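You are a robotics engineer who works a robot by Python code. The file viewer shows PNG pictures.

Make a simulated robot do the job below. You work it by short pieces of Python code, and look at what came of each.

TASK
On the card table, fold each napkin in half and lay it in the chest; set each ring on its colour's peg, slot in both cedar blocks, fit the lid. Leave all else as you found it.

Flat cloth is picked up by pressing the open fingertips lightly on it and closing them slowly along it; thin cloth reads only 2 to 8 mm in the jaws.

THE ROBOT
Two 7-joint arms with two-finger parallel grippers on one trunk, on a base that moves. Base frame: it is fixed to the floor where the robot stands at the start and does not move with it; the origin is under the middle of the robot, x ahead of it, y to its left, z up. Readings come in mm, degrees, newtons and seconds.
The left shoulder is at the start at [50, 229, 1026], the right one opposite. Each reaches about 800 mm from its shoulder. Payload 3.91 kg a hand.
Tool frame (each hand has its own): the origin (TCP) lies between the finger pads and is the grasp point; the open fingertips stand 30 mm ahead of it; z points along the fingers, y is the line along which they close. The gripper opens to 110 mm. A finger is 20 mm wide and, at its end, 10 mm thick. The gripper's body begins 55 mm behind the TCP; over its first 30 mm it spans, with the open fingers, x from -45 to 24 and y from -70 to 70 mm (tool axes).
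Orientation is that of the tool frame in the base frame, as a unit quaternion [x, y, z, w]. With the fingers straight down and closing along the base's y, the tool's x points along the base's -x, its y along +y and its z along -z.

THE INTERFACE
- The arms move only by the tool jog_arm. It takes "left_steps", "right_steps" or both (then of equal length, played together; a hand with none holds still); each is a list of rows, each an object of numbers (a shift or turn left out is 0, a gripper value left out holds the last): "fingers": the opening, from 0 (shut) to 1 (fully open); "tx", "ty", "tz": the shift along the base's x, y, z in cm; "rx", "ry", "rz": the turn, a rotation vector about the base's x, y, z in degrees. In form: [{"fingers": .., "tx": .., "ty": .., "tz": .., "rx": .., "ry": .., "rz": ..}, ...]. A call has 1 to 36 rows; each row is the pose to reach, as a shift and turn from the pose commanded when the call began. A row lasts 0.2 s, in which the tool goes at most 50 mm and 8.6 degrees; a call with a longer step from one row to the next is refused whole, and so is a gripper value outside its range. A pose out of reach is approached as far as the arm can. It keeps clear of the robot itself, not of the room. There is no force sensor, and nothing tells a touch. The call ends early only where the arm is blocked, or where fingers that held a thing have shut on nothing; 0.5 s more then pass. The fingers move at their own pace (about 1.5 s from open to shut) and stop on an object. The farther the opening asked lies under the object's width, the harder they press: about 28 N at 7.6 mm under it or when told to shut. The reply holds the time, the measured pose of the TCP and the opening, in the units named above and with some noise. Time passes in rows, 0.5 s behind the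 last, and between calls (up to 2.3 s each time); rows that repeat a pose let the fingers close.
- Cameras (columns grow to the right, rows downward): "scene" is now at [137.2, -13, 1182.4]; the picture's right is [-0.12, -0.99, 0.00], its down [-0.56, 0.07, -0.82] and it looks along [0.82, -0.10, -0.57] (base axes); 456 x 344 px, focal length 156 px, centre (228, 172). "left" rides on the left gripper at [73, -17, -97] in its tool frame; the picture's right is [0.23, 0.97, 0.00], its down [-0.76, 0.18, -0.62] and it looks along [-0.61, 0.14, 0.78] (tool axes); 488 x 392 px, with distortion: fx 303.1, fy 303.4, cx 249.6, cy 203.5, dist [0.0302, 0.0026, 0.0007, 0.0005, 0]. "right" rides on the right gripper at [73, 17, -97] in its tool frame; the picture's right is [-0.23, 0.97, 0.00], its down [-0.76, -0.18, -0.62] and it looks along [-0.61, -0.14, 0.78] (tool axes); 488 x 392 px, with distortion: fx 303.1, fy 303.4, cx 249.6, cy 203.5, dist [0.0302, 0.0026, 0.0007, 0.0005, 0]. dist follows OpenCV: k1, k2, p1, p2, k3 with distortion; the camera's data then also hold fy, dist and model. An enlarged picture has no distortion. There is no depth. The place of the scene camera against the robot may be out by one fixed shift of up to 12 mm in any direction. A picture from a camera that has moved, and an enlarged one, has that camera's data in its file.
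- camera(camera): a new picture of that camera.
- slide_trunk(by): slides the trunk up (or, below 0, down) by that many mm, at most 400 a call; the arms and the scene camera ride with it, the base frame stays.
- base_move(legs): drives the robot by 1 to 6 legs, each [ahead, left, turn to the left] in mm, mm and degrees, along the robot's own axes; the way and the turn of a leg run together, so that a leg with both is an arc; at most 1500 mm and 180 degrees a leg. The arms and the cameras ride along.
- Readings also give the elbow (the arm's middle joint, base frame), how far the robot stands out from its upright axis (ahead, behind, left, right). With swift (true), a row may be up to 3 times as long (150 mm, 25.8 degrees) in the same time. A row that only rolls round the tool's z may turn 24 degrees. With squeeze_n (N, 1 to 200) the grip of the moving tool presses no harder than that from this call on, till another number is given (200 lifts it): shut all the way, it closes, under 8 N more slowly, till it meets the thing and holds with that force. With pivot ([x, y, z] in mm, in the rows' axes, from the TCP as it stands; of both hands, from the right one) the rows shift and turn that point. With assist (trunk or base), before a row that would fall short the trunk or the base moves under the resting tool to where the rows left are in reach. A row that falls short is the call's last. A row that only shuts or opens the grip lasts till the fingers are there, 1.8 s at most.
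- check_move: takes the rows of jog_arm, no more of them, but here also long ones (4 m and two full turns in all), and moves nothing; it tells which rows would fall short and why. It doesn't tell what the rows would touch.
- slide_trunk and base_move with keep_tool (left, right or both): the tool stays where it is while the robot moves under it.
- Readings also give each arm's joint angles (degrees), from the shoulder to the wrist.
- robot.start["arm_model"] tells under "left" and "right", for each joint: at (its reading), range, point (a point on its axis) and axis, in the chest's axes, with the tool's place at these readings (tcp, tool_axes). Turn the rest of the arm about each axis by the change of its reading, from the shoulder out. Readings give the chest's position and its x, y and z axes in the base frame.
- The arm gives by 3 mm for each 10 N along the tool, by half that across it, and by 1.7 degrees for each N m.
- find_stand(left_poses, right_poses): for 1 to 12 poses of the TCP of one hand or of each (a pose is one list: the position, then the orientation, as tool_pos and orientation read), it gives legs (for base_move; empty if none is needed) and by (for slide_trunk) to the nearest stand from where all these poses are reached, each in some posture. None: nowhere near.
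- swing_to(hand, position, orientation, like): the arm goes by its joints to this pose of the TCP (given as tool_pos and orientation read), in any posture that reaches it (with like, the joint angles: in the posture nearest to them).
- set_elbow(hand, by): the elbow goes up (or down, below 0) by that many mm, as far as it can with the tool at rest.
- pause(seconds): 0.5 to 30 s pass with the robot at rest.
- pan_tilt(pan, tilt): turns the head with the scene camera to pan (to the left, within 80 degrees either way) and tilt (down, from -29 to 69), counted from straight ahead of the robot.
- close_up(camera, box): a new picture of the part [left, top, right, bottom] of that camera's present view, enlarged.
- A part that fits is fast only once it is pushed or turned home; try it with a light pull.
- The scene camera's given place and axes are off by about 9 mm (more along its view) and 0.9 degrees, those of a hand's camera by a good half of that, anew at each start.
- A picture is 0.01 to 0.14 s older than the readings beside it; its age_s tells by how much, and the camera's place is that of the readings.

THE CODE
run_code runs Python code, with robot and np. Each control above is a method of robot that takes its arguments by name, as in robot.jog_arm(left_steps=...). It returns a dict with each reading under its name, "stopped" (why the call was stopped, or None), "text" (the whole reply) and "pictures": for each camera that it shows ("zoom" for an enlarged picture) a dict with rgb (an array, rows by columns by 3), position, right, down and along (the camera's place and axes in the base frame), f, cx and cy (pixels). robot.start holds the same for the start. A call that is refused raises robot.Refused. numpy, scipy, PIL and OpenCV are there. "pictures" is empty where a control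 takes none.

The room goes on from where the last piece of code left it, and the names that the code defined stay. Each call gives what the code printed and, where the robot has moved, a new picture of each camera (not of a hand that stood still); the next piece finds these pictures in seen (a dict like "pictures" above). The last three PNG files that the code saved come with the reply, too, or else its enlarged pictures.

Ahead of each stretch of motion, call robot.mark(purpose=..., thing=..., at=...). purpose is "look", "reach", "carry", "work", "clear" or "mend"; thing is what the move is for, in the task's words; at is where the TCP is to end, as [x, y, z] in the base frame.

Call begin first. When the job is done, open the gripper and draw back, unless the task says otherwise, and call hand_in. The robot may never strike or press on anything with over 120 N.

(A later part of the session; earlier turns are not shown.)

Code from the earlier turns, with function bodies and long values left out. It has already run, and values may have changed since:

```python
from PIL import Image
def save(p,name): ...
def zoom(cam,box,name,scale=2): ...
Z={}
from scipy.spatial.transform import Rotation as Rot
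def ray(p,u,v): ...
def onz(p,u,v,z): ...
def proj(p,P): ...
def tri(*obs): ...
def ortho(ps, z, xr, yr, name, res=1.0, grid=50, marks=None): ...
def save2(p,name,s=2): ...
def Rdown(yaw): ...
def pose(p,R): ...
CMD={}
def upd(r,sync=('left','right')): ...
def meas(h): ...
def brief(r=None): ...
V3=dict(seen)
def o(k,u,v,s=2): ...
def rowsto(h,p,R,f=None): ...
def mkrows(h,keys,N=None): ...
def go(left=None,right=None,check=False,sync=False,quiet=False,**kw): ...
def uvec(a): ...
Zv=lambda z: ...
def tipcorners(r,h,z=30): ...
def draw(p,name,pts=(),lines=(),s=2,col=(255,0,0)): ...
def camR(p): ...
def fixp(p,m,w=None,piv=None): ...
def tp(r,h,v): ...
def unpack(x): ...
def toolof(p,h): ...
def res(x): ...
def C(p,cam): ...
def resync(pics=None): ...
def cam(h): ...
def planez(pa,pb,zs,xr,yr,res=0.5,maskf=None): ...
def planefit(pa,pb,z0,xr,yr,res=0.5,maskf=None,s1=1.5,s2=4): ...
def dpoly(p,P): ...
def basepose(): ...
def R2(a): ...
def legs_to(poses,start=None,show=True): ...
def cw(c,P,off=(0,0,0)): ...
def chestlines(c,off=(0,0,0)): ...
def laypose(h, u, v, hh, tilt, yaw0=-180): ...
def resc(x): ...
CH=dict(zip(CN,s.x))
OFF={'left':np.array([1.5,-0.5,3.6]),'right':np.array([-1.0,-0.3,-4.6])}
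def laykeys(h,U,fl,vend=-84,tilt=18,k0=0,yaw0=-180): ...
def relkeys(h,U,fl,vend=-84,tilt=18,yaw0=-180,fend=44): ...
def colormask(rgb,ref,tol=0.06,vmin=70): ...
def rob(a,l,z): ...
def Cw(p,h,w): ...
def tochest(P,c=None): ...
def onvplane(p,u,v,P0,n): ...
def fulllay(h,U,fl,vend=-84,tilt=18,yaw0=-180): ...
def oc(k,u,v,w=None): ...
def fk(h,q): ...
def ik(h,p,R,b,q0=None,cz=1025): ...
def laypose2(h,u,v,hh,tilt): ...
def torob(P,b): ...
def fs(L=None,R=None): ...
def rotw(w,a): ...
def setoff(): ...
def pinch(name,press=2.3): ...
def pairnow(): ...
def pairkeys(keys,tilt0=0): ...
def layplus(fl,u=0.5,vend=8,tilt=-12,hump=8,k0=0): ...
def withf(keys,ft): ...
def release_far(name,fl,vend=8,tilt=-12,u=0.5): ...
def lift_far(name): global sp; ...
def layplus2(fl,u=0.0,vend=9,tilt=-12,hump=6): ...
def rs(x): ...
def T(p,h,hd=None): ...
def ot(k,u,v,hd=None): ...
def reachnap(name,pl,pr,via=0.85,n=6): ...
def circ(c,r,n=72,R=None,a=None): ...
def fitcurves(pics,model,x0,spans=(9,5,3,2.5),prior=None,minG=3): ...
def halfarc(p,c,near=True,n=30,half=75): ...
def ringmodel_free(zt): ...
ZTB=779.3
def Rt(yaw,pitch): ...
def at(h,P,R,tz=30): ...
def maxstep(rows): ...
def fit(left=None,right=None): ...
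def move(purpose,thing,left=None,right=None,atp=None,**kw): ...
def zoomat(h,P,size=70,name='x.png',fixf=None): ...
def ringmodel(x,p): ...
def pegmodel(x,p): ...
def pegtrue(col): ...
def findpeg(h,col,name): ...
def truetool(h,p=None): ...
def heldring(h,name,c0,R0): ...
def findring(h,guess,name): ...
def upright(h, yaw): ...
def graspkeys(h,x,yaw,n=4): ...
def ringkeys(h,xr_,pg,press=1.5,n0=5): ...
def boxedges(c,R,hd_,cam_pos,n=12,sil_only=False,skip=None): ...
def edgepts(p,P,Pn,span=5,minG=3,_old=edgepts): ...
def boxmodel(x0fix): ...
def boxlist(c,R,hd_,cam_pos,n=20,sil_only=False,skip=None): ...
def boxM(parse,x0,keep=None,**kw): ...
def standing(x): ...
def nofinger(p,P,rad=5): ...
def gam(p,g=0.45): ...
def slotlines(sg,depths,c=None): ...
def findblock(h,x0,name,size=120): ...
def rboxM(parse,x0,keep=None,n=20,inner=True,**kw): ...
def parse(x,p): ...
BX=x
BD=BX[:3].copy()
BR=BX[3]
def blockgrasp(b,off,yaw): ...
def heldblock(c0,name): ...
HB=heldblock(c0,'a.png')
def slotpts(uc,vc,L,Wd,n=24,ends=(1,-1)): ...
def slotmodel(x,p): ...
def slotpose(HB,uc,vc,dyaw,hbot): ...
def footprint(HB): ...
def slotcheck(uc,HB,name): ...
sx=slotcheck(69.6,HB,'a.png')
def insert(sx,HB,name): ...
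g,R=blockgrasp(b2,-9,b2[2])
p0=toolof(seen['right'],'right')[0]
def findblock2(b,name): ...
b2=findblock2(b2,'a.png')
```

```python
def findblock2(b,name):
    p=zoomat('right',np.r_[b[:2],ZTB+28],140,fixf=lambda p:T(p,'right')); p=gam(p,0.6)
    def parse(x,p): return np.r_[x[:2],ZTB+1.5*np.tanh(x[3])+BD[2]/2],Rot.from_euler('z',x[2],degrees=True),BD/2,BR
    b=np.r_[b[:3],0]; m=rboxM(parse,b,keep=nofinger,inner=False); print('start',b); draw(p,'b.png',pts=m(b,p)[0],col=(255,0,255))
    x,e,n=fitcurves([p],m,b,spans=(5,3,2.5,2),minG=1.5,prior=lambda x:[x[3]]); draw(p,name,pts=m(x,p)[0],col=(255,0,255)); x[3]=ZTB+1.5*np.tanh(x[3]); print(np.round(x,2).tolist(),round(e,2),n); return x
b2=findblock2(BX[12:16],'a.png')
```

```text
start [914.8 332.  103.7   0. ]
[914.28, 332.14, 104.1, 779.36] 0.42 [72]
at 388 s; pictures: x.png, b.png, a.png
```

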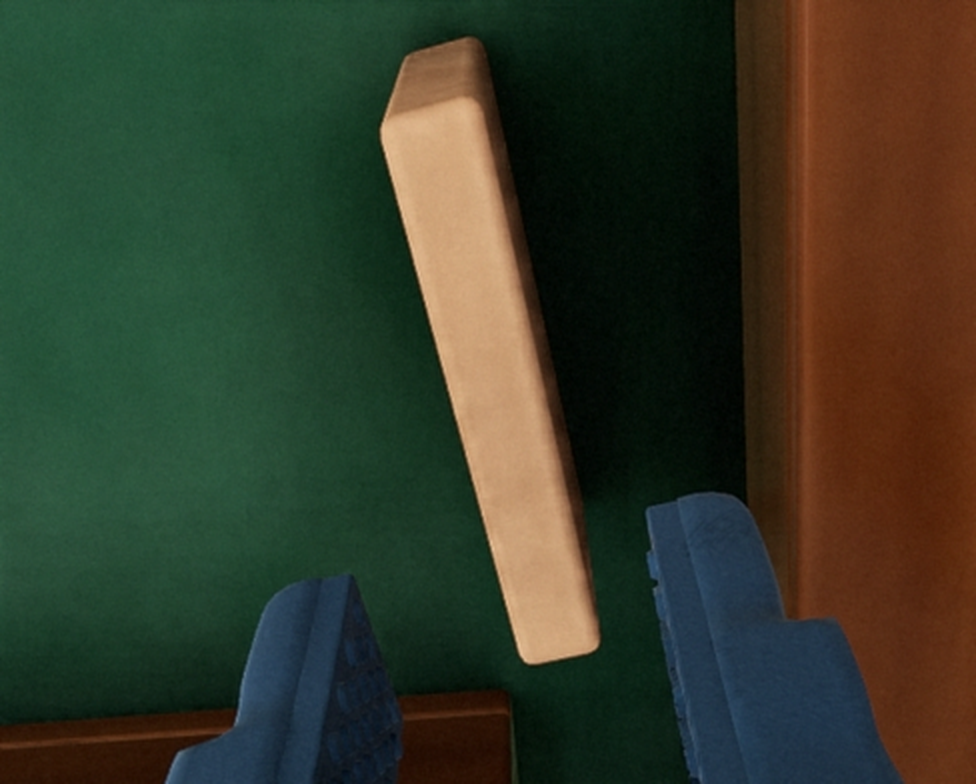

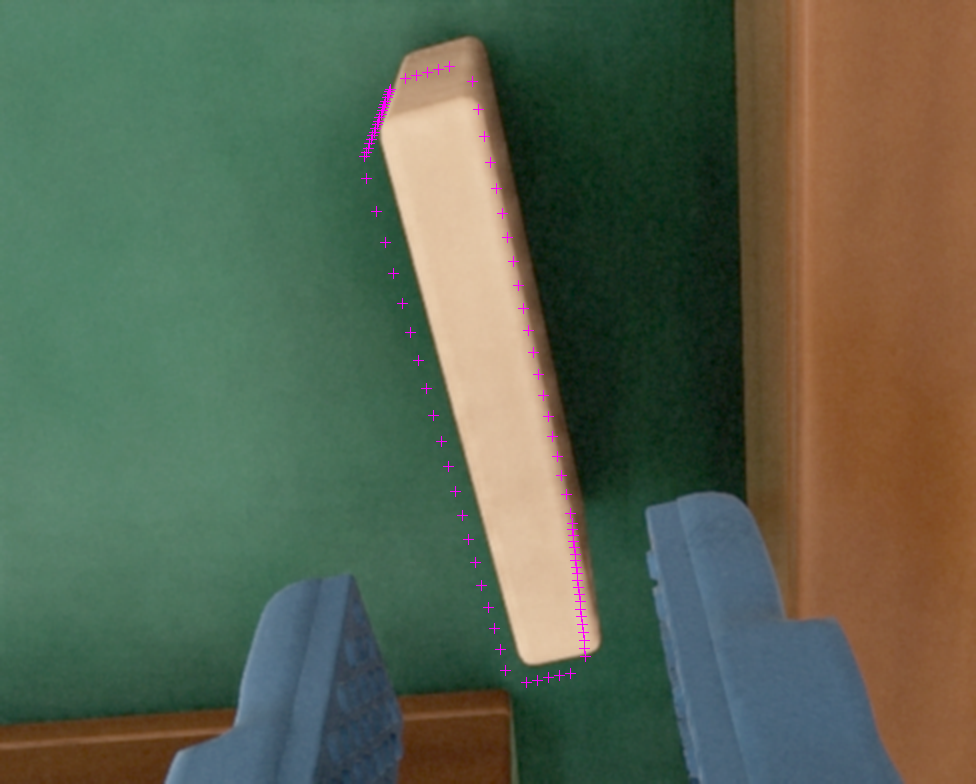

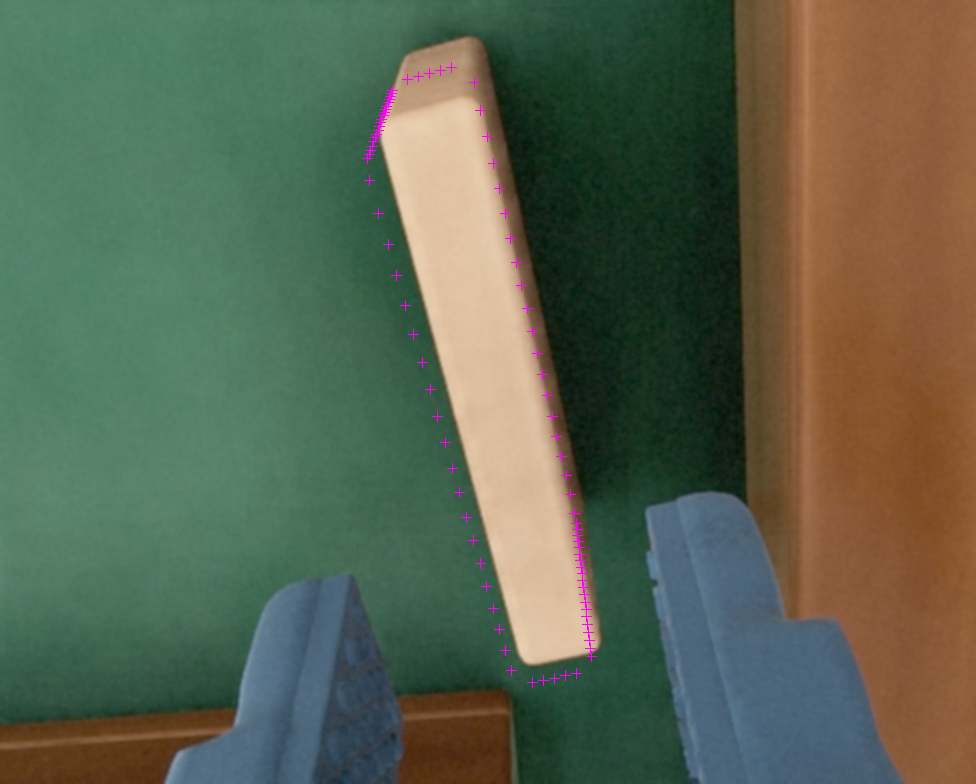

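```python
b2=findblock2(BX[12:16]+[-1.3,-3.6,0,0],'a.png')
```

```text
start [913.5 328.4 103.7   0. ]
[913.06, 328.76, 103.46, 779.66] 0.12 [88]
at 388 s; pictures: x.png, b.png, a.png
```

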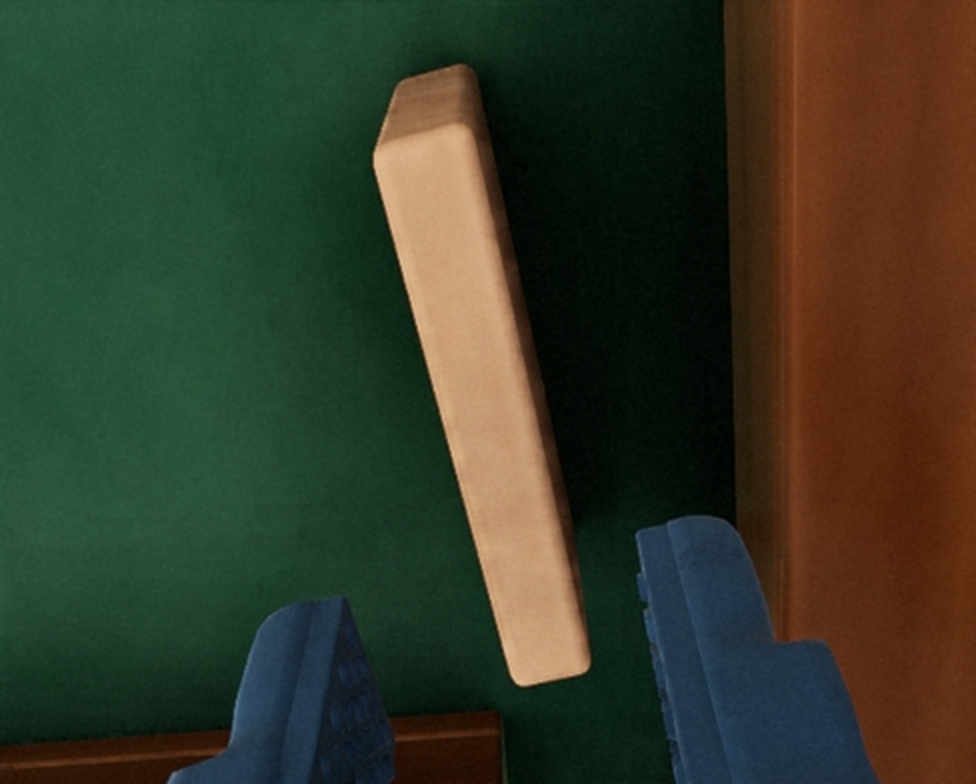

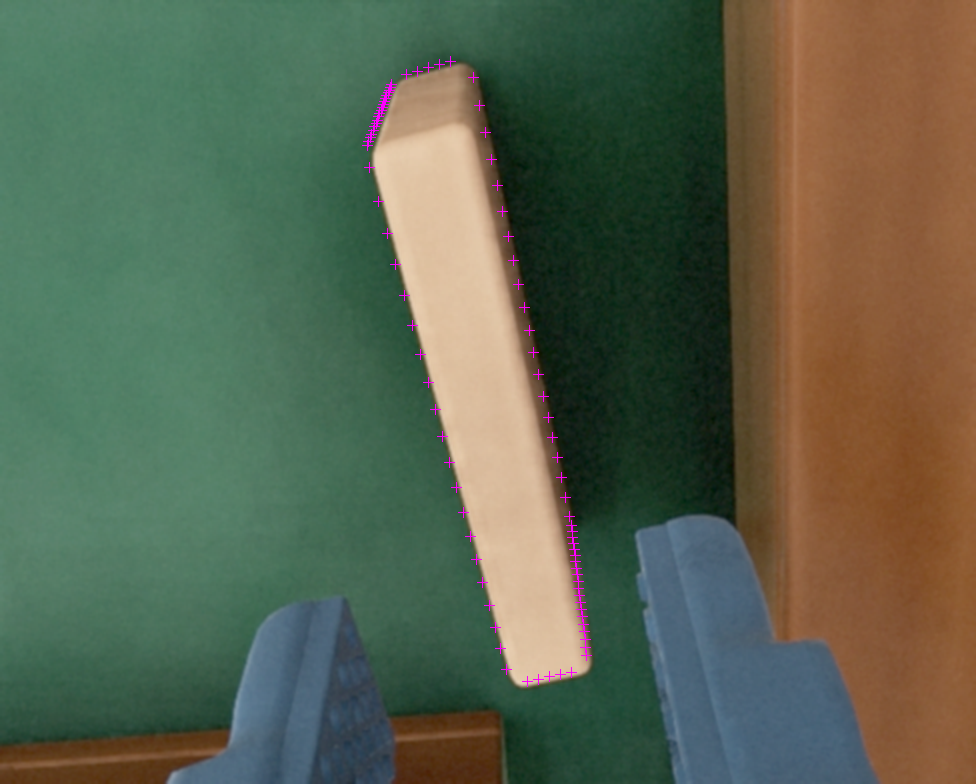

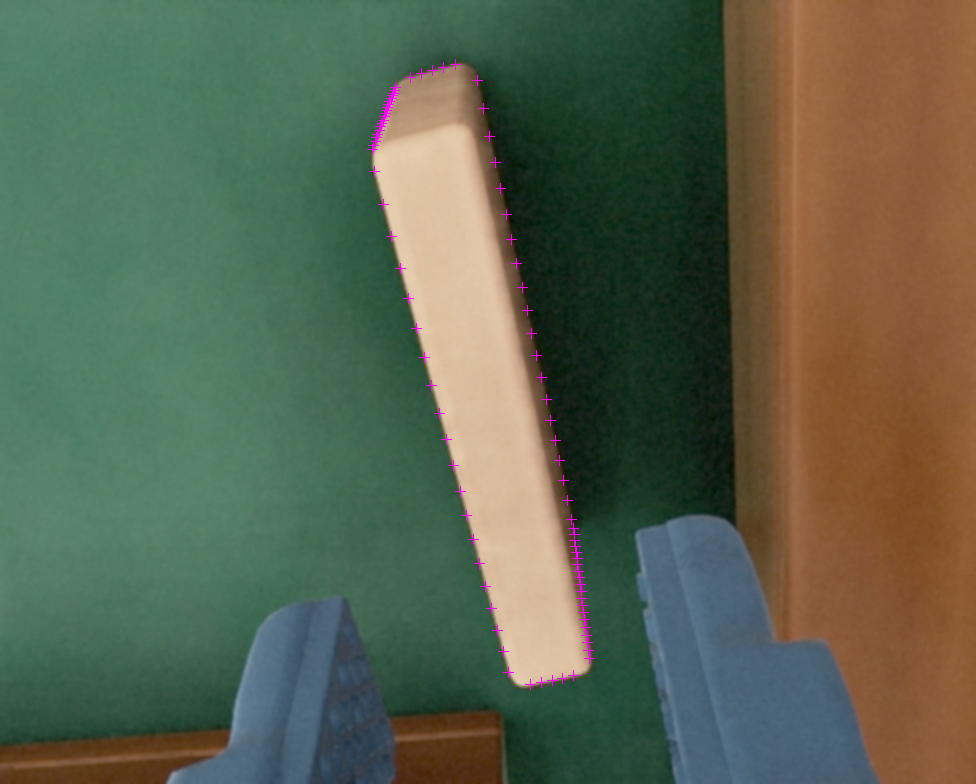

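```python
PL1=T(robot.camera(camera='right')['pictures']['right'],'right')
g,R=blockgrasp(b2,-9,b2[2])
r=move('reach','second cedar block',right=[(2,g+Zv(22),R,24),(5,g,R,21),(6,None,None,2)])
if 8<r['right_grip_width']<13:
    HB2=np.r_[9,0.18,58-BD[2]/2,0,0,0]
    t,R2_=slotpose(HB2,-69.6,54.6,-0.2,CH['hsh']+10)
    tm,_=slotpose(HB2,-75,-10,0,CH['hsh']+38)
    r=move('carry','second cedar block',right=[(4,g+Zv(62),R,None),(7,g+[10,45,88],Rdown(118),None),(16,tm,Rdown(180),None),(19,t+Zv(22),R2_,None),(21,t,R2_,None)],atp=t-Zv(33))
    resync(); HB2=heldblock(HB2[:3],'b.png'); sx=slotcheck(-69.6,HB2,'a.png'); Image.open('b.png').save('b.png')
```

```text
check: every row is in reach
left [1340.2  792.   975.6] yaw -145.3 z [-0.002, -0.001, -1.0] w 57.4 J [113, 54, -91, 111, 109, -102, -32] elb [1441.0, 1067.0, 1097.9]
right [910.9 339.  842.1] yaw 103.6 z [-0.002, -0.003, -1.0] w 10.3 J [105, 54, -112, 77, -79, 83, 42] elb [677.0, 524.0, 1067.0]
t 390.1 base [924.1, 991.2, -55.2] chest [923.3, 990.8, 1022.6] out [620.0, 300.0, 530.0, 530.0] stopped None
check: every row is in reach
left [1340.2  792.   975.6] yaw -145.3 z [-0.002, -0.001, -1.0] w 57.4 J [113, 54, -91, 111, 109, -102, -32] elb [1441.1, 1068.0, 1099.1]
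right [975.8 597.5 904.1] yaw -175.4 z [-0.004, -0.002, -1.0] w 10.3 J [114, 51, -102, 125, -74, 87, 12] elb [684.2, 530.0, 1104.2]
t 395.2 base [924.1, 991.2, -55.2] chest [923.3, 990.8, 1023.1] out [460.0, 300.0, 530.0, 520.0] stopped None
held block in tool [9.37, 0.3, 34.22, 0.16, 0.08, 0.04] 0.07 [69]
slot [-69.95, 53.88, -0.0, -14.58] 0.13 [57]
block bottom centre [-68.18, 55.07, 61.64] rot [0.13, 0.12, -0.16]
at 395 s; pictures: scene, right, x.png, a.png, b.png
```

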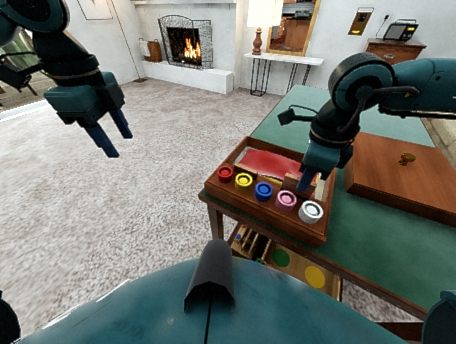

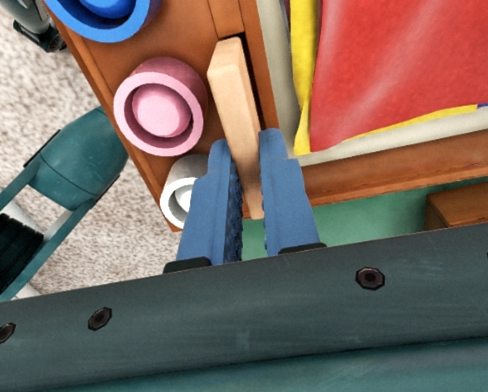

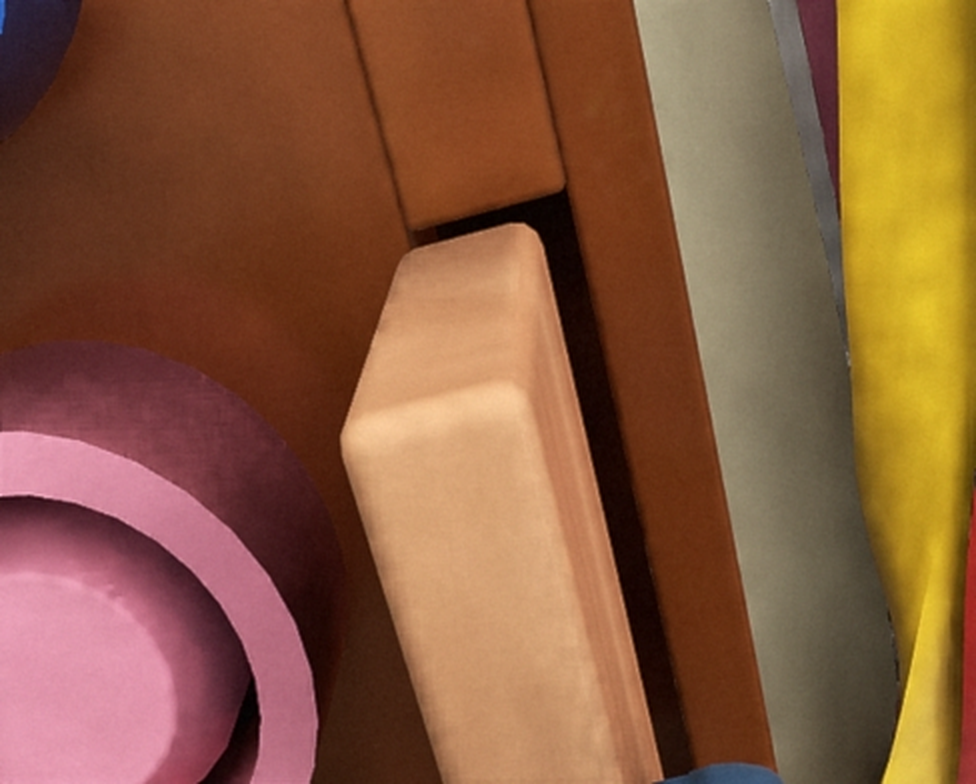

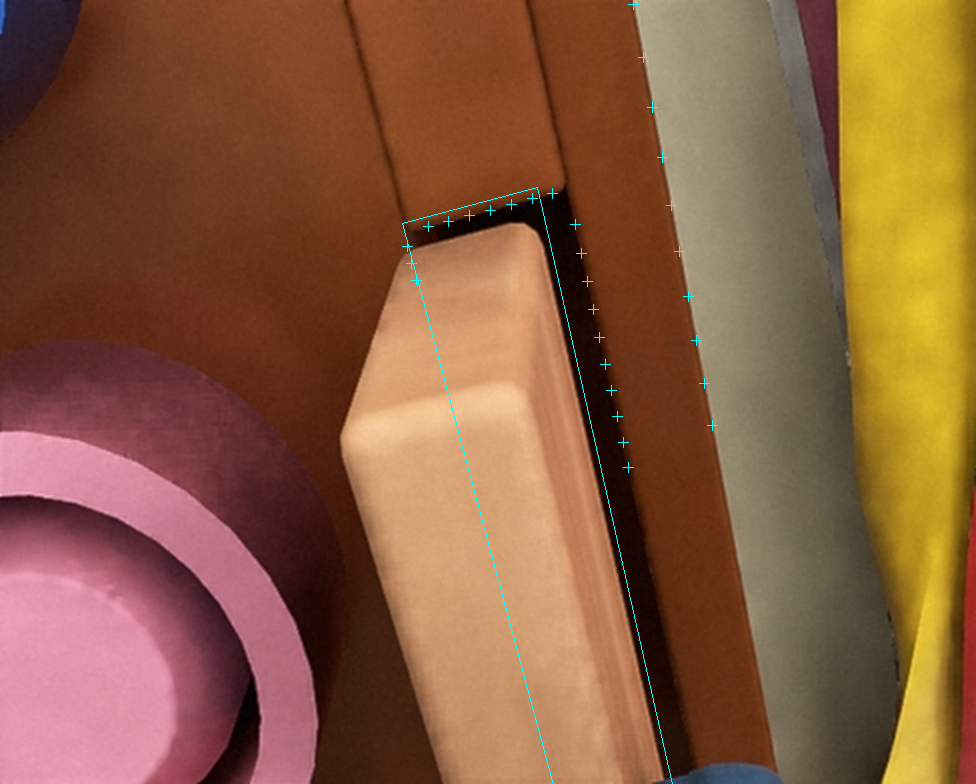

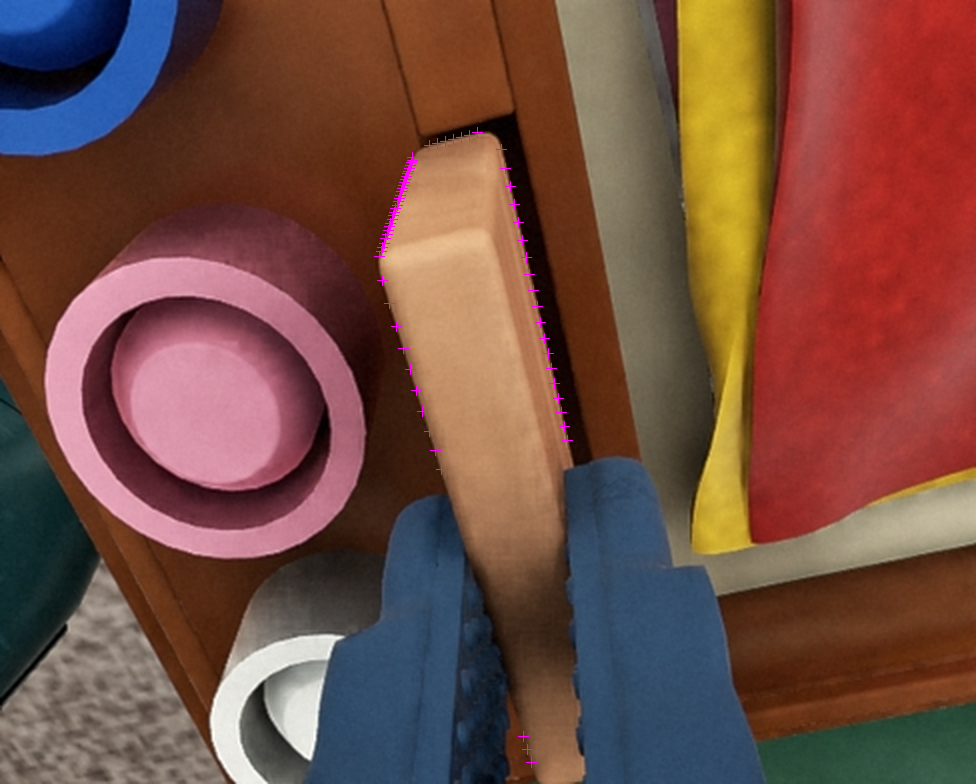

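```python
top=insert(sx,HB2,'second cedar block')
p=zoomat('right',cw(CH,[-50,54.9,CH['hsh']+5])[0],120,name='a.png')
Z['s43a']=zoom('scene',[250,150,350,225],'b.png')
```

```text
check: every row is in reach
entering: off by [-0.3 -0.2 -0.2]
check: every row is in reach
left [1339.9  792.3  975.9] yaw -145.3 z [-0.001, -0.003, -1.0] w 57.4 J [113, 54, -91, 111, 109, -102, -32] elb [1440.9, 1067.0, 1099.1]
right [973.8 595.7 871.4] yaw -175.4 z [0.002, -0.006, -1.0] w 10.3 J [110, 52, -104, 127, -80, 84, 13] elb [682.8, 526.0, 1088.2]
t 397.6 base [924.1, 991.2, -55.2] chest [923.1, 991.3, 1023.3] out [460.0, 300.0, 530.0, 530.0] stopped None
home: off by [-0.3 -0.5  3.6] depth 23.399956144531416
at 398 s; pictures: scene, right, a.png, b.png
```

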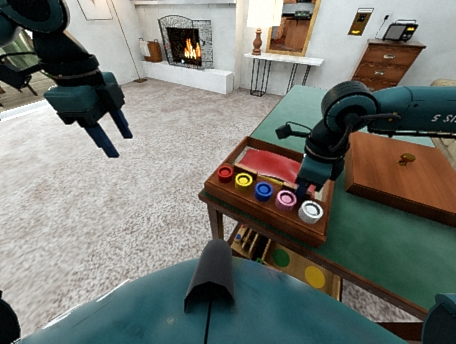

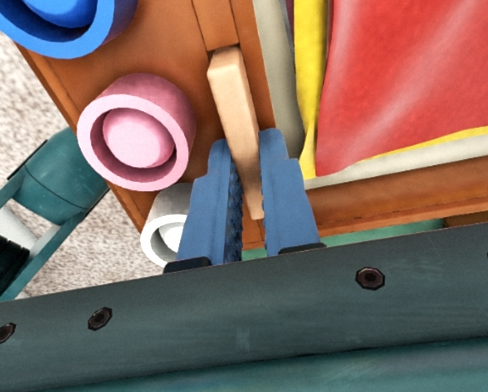

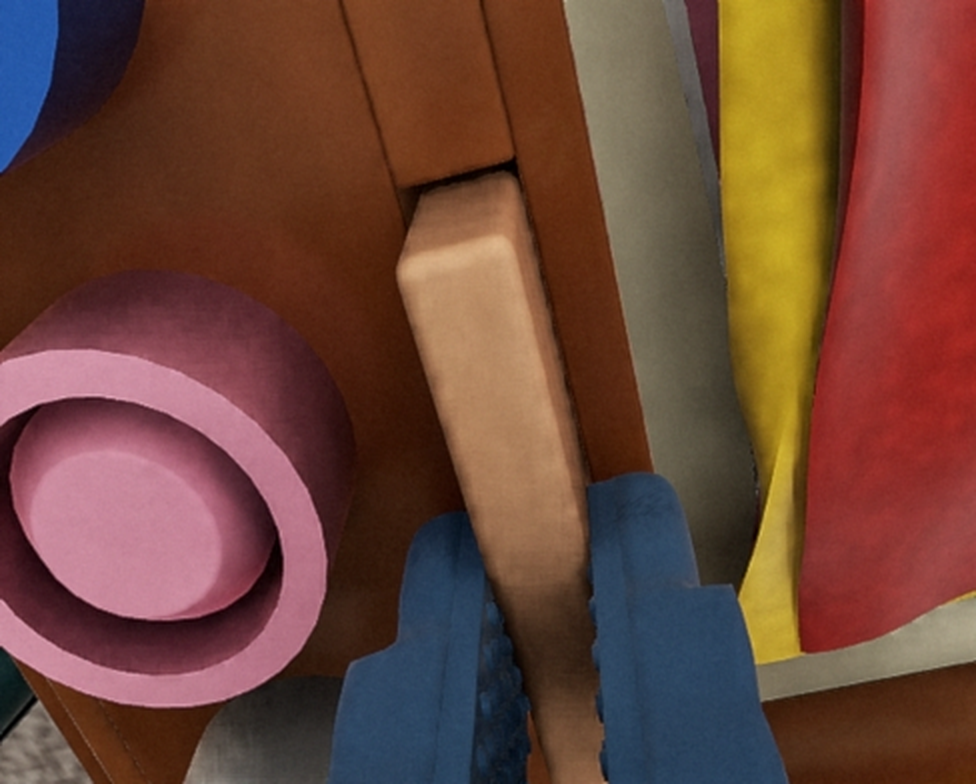

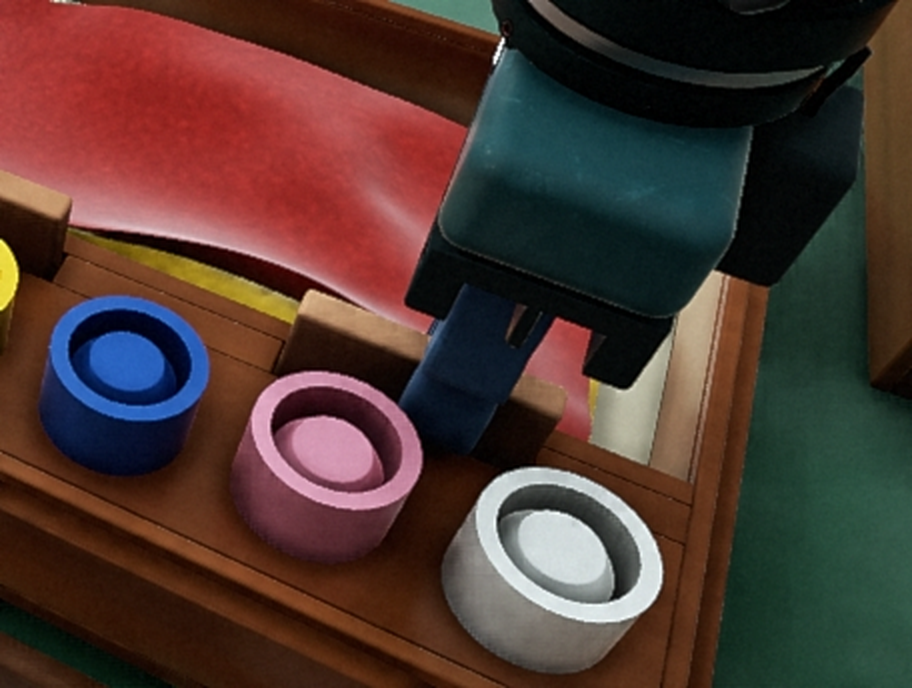

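```python
Z['s43b']=zoom('scene',[340,115,456,215],'x.png'); Z['s43c']=zoom('scene',[385,140,432,175],'b.png')
pics=[T(Z['s39b'],'scene'),T(Z['s8b'],'scene'),T(Z['s43b'],'scene')]
def parseL(x,p): return np.r_[x[:2],ZTB+x[5]/2],Rot.from_euler('z',x[2],degrees=True),np.array(x[3:6])/2,1.2
y0=np.array([746,276,97.7,314,272,42]); m=rboxM(parseL,y0,keep=nofinger,n=40)
LID,e,n=fitcurves(pics,m,y0,spans=(8,5,3,2),minG=2); print(np.round(LID,2).tolist(),e,n)
draw(pics[0],'a.png',pts=m(LID,pics[0])[0][::2],col=(0,255,255)); draw(pics[2],'c.png',pts=m(LID,pics[2])[0][::2],col=(0,255,255))
for a,b in[((414,197),(359,220)),((433,147),(379,171))]: pass
print('knob base',onz(pics[0],414/2,197/2,ZTB+LID[5]),onz(pics[1],359/2,222/2,ZTB+LID[5]))
print('knob top',tri((pics[0],433/2,146/2),(T(Z['s31a'],'scene'),257/2,81/2),(T(V3['left'],'left',3.4),405,91)))
Image.open('b.png').save('b.png')
```

```text
[748.15, 279.5, 98.29, 312.73, 273.98, 45.48] 0.26563102453037474 [232, 243, 167]
knob base [746.9 278.7 824.8] [747.  277.9 824.8]
knob top (array([746.5, 280.2, 854.8]), [2.0, 1.4, 1.3])
at 398 s; pictures: a.png, c.png, b.png
```

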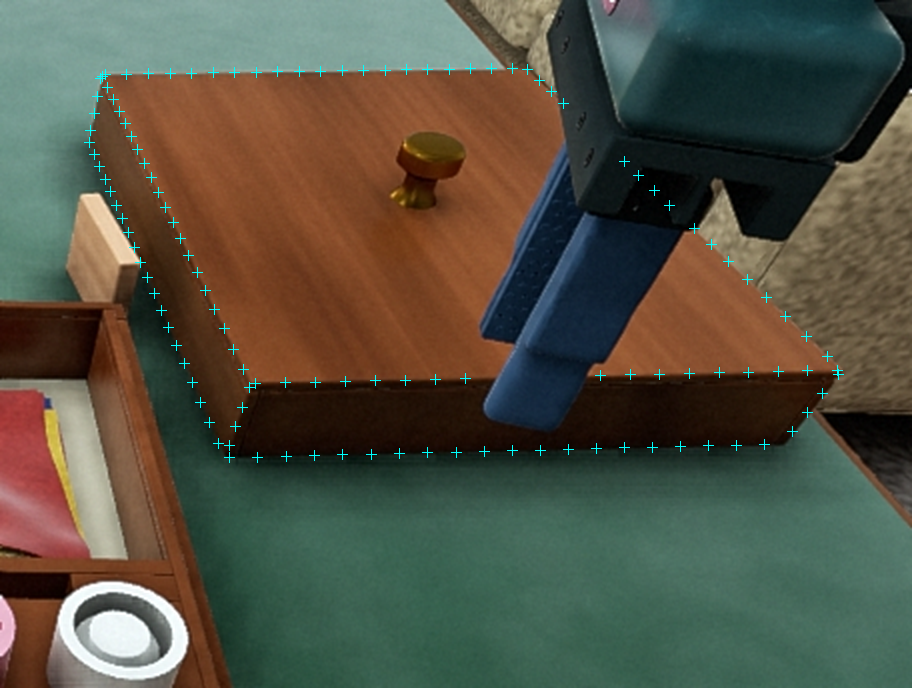

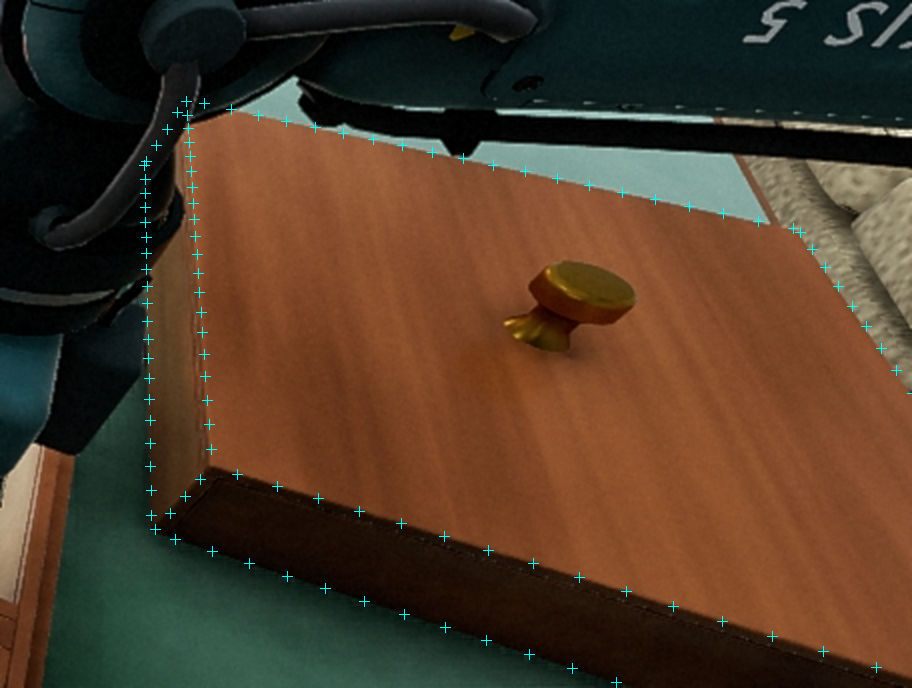

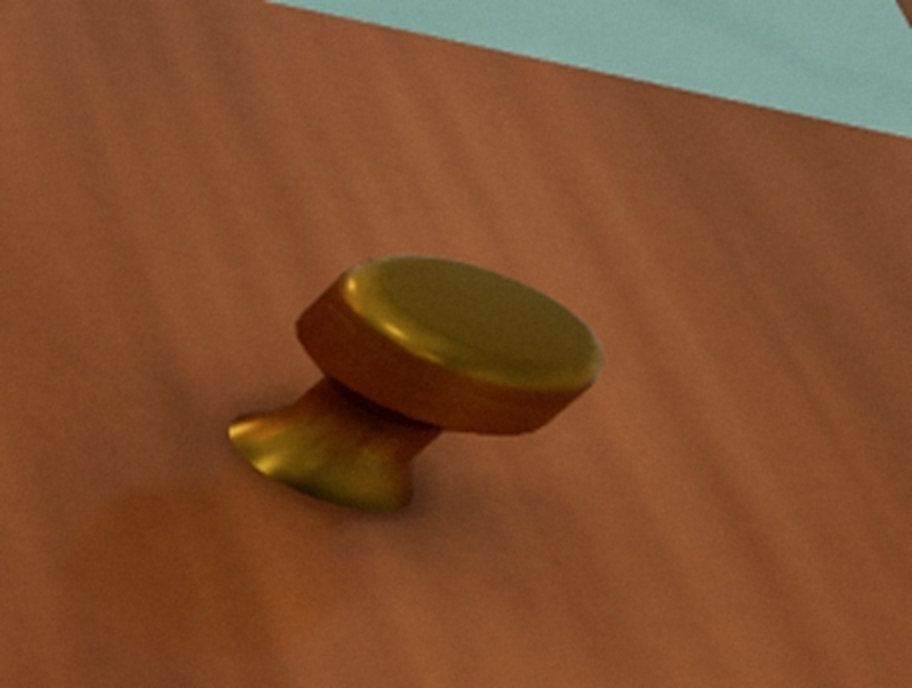

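```python
p0=toolof(robot.camera(camera='right')['pictures']['right'],'right')[0]
Rk=upright('right',98.3); gk=np.array([747,279,ZTB+45+36])-OFF['right']
r=move('reach','lid',right=[(1,p0-Zv(0.5),None,17),(4,p0+Zv(34),None,17),(7,p0+[-20,-35,68],Rdown(-184),28),(17,gk+Zv(85),Rk,52)],atp=gk)
resync()
PK=T(robot.camera(camera='right')['pictures']['right'],'right')
draw(PK,'a.png',pts=rboxM(parseL,LID,n=30)(LID,PK)[0],col=(0,255,255))
Z['s44a']=zoom('scene',[200,130,345,250],'b.png')
```

```text
check: every row is in reach
left [1340.2  791.9  975.6] yaw -145.3 z [-0.001, -0.003, -1.0] w 57.4 J [113, 54, -91, 111, 109, -102, -32] elb [1441.0, 1068.1, 1099.0]
right [745.9 279.5 950. ] yaw 98.4 z [-0.0, 0.003, -1.0] w 51.8 J [115, 64, -107, 58, -84, 100, 20] elb [624.1, 548.0, 1082.9]
t 402.0 base [924.1, 991.2, -55.2] chest [923.4, 990.8, 1023.0] out [570.0, 300.0, 530.0, 620.0] stopped None
at 402 s; pictures: scene, right, a.png, b.png
```

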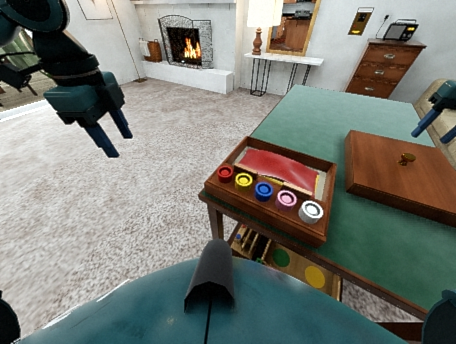

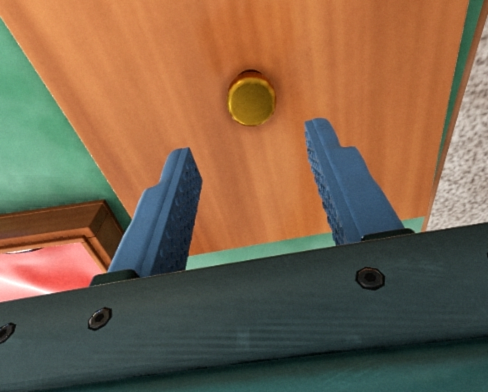

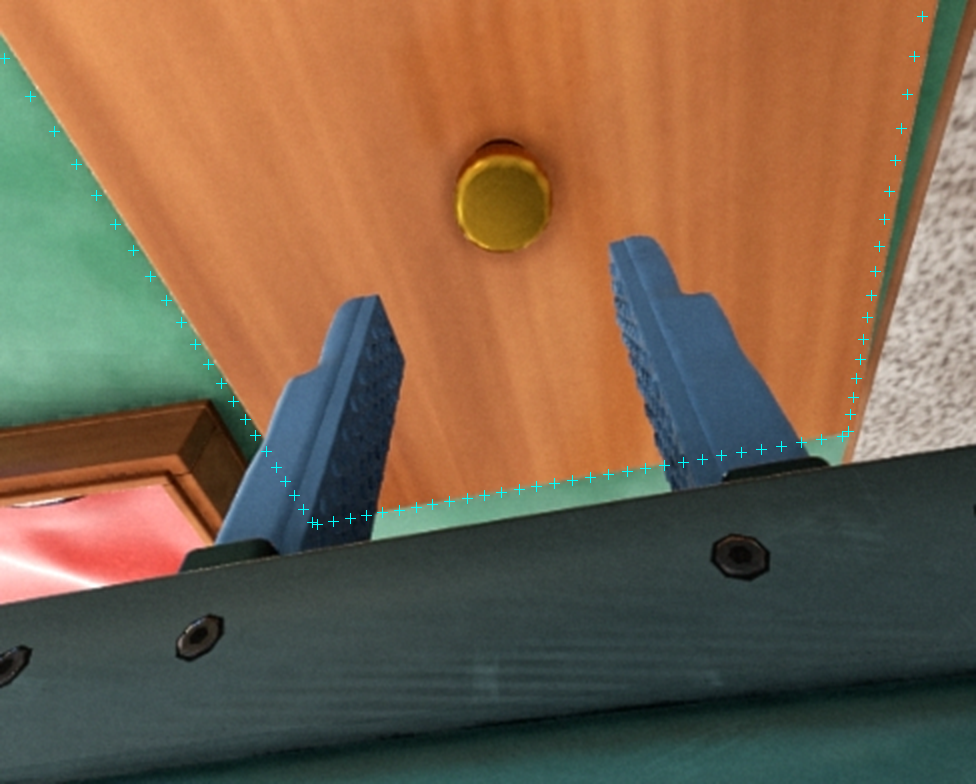

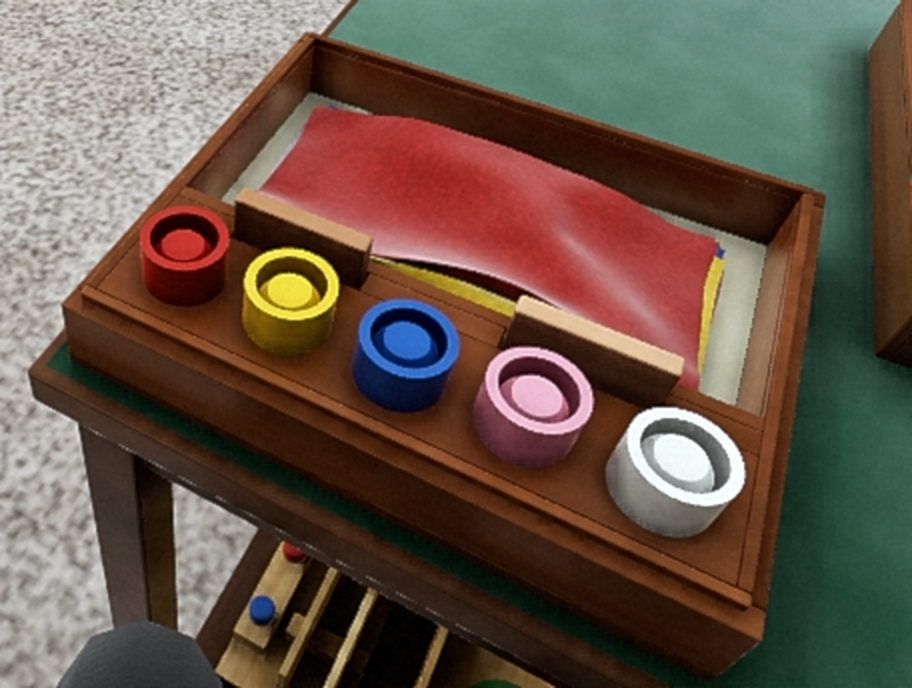

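```python
pr=robot.camera(camera='right')['pictures']['right']
PK=T(pr,'right')
ps=T(robot.camera(camera='scene')['pictures']['scene'],'scene')
def lidlines(x,z0=ZTB):
    R=Rot.from_euler('z',x[2],degrees=True); a,b=x[3]/2,x[4]/2
    Ls=[]
    for z in (z0,z0+x[5]):
        Ls.append(R.apply([[a,b,0],[-a,b,0],[-a,-b,0],[a,-b,0],[a,b,0]])+[x[0],x[1],z])
    return Ls
draw(PK,'a.png',lines=lidlines(LID))
draw(ps,'b.png',lines=lidlines(LID)+chestlines(CH),s=3)
print(truetool('right',pr))
```

```text
(array([745.9, 278.3, 945.4]), Rotation.from_matrix(array([[ 0.1, -1. , -0. ],
                            [-1. , -0.1,  0. ],
                            [-0. ,  0. , -1. ]])))
at 402 s; pictures: a.png, b.png
```

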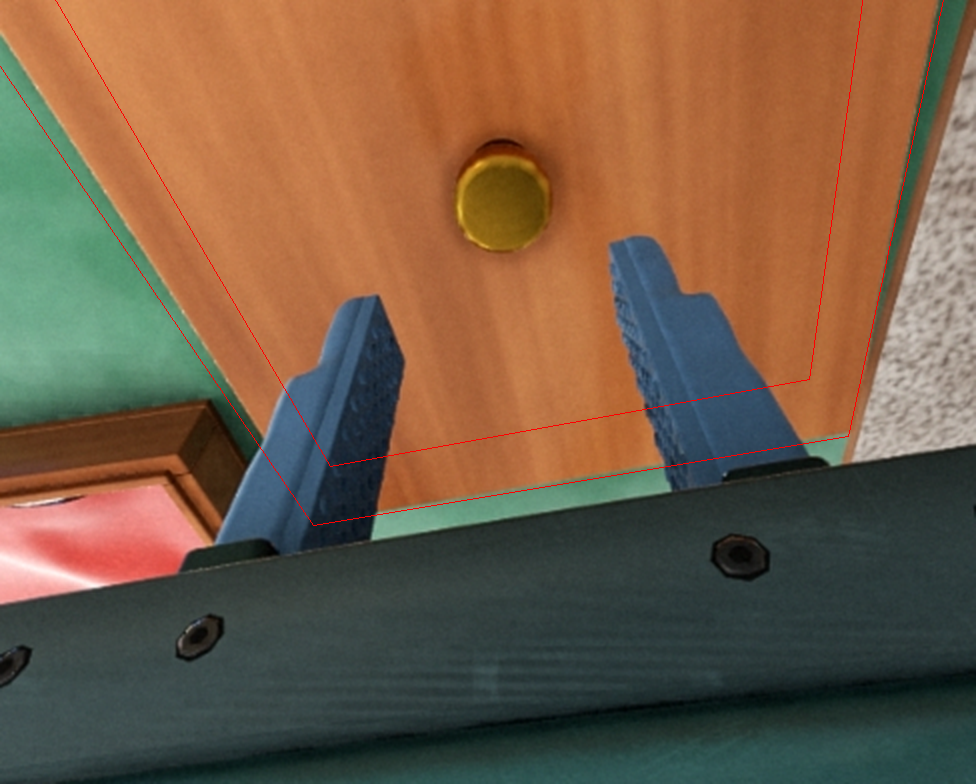

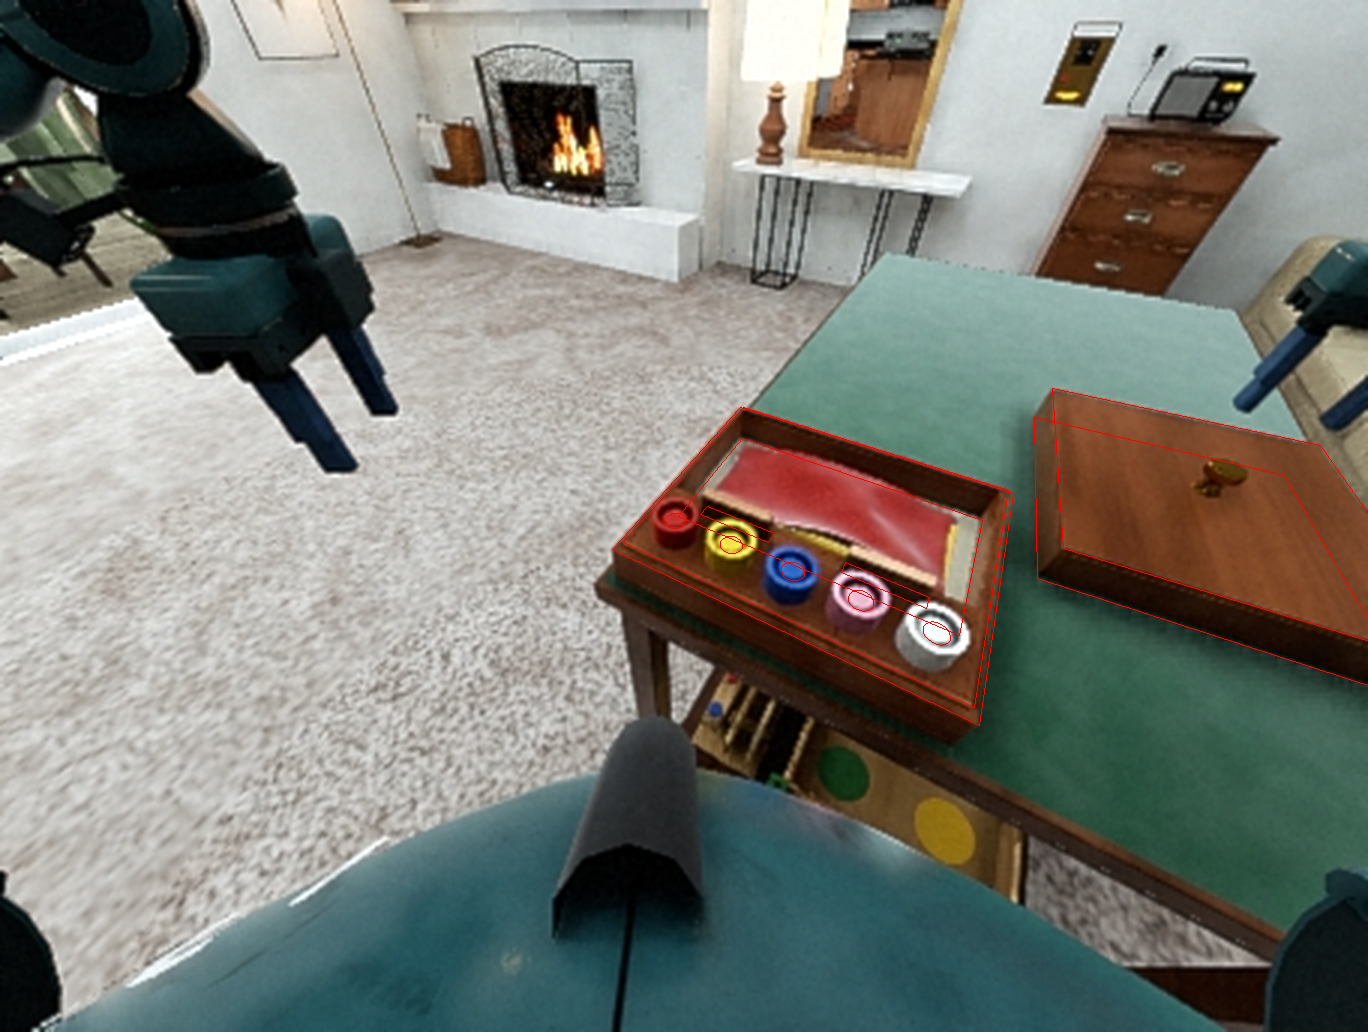

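```python
def topedges(x,p,z=ZTB+45.5,n=40,a=157.0):
    R=Rot.from_euler('z',x[2],degrees=True); b=x[3]/2; a=x[4]/2
    t=np.linspace(-0.95,0.95,n)
    U=np.concatenate([np.stack([t*a,0*t+b,0*t],1),np.stack([t*a,0*t-b,0*t],1),np.stack([0*t+a,t*b,0*t],1),np.stack([0*t-a,t*b,0*t],1)])
    N=np.concatenate([np.tile([0,1,0],(n,1)),np.tile([0,-1,0],(n,1)),np.tile([1,0,0],(n,1)),np.tile([-1,0,0],(n,1))])
    P=R.apply(U)+[x[0],x[1],z]; return P,P+R.apply(N)
x0=np.array([744.5,279.0,98.3,268,313.])
P0,_=topedges(x0,PK); uv=proj(PK,P0)
k=nofinger(PK,P0)&(uv[:,1]<(305-uv[:,0]*0.16-12))
m=lambda x,p:tuple(a[k] for a in topedges(x,p))
x,res,n=fitcurves([PK],m,x0,prior=lambda x:np.array([(x[4]-314)/0.1]))
print(np.round(x,2),res,n)
draw(PK,'a.png',pts=m(x,PK)[0])
zk=T(zoom('right',[211,65,293,131],'k.png'),'right')
print(zk['rgb'].shape)
```

```text
[745.3 276.2  98.  273.2 314. ] 0.11901023257834828 [67]
(392, 488, 3)
at 402 s; pictures: a.png, k.png
```

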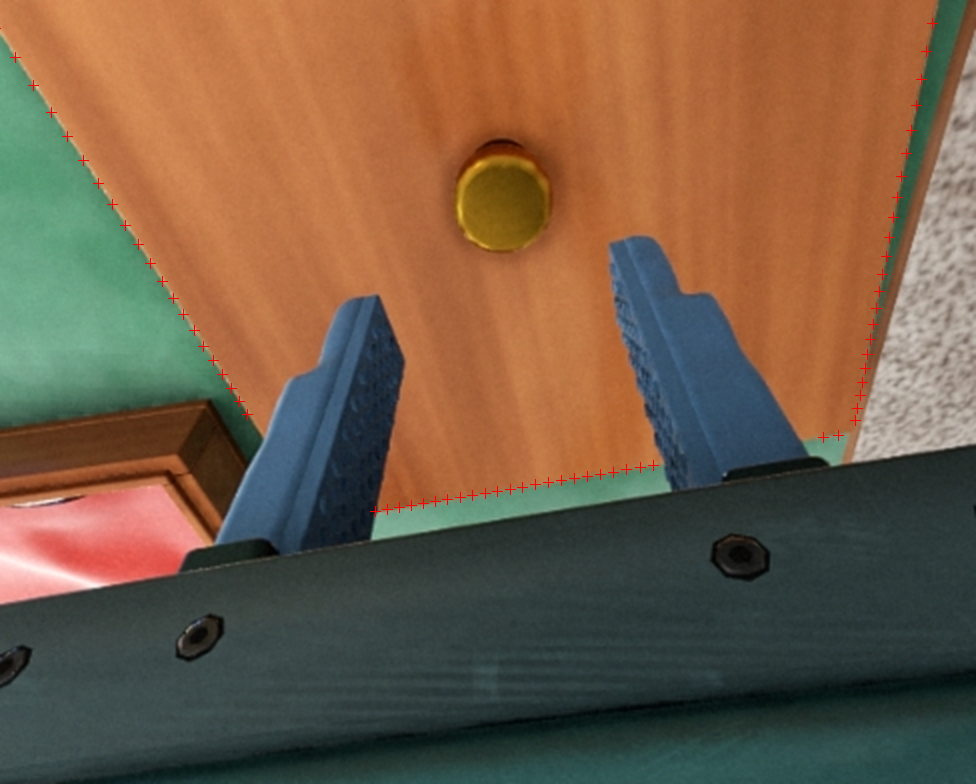

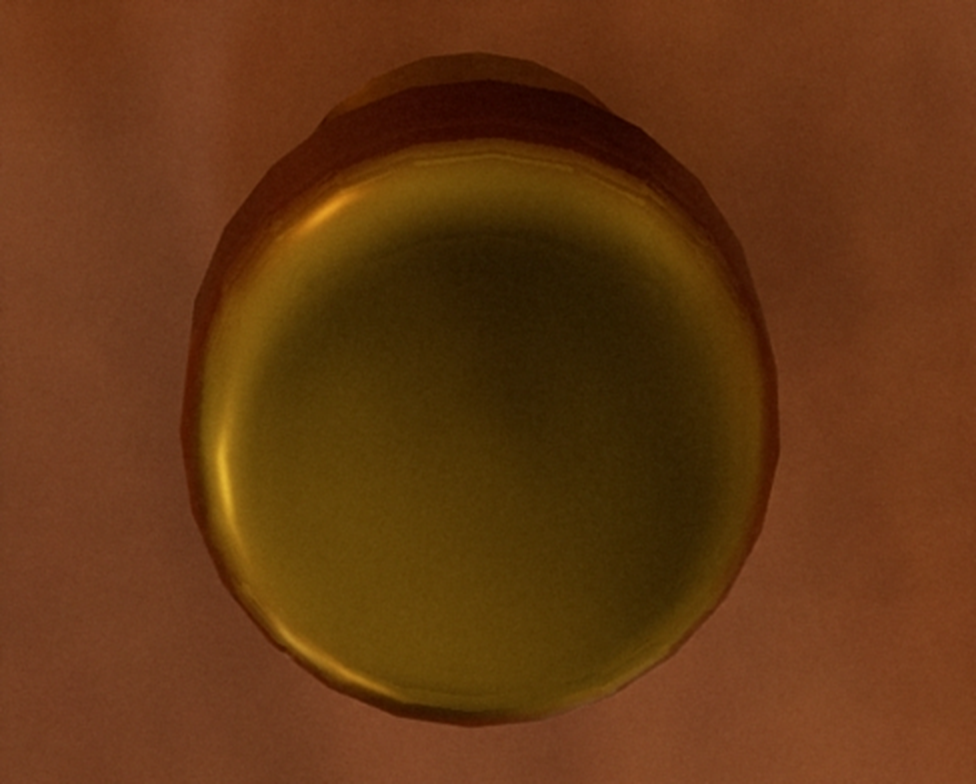

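```python
LK=x.copy()
for z in (849,852,855):
    a=onz(zk,181/2,430/2,z); b=onz(zk,779/2,430/2,z); c=onz(zk,480/2,727/2,z); d=onz(zk,480/2,140/2,z)
    print(z,np.round((a+b)/2,1),np.linalg.norm(a-b).round(1),np.round((c+d)/2,1),np.linalg.norm(c-d).round(1))
print(onz(zk,480/2,80/2,843),onz(zk,478/2,52/2,826))
# overlay model
a_=np.linspace(0,2*np.pi,49)
def ring(c,r,z): return np.stack([c[0]+r*np.cos(a_),c[1]+r*np.sin(a_),0*a_+z],1)
draw(zk,'a.png',lines=[ring(LK,14.5,853),ring(LK,14.5,845),ring(LK,10,826)])
print(PK['position'])
zs=zoomat('scene',[748,279,845],size=90,name='s.png',fixf=lambda p:T(p,'scene'))
draw(zs,'b.png',lines=[ring(LID,14.5,853),ring(LID,14.5,845),ring(LID,10,826)])
```

```text
849 [744.1 278.5 849. ] 32.2 [744.2 279.5 849. ] 32.1
852 [744.1 277.4 852. ] 31.7 [744.2 278.4 852. ] 31.6
855 [744.1 276.3 855. ] 31.2 [744.1 277.3 855. ] 31.1
[742.7 262.3 843. ] [742.9 265.5 826. ]
[ 741.1  207.1 1041.8]
at 402 s; pictures: a.png, s.png, b.png
```

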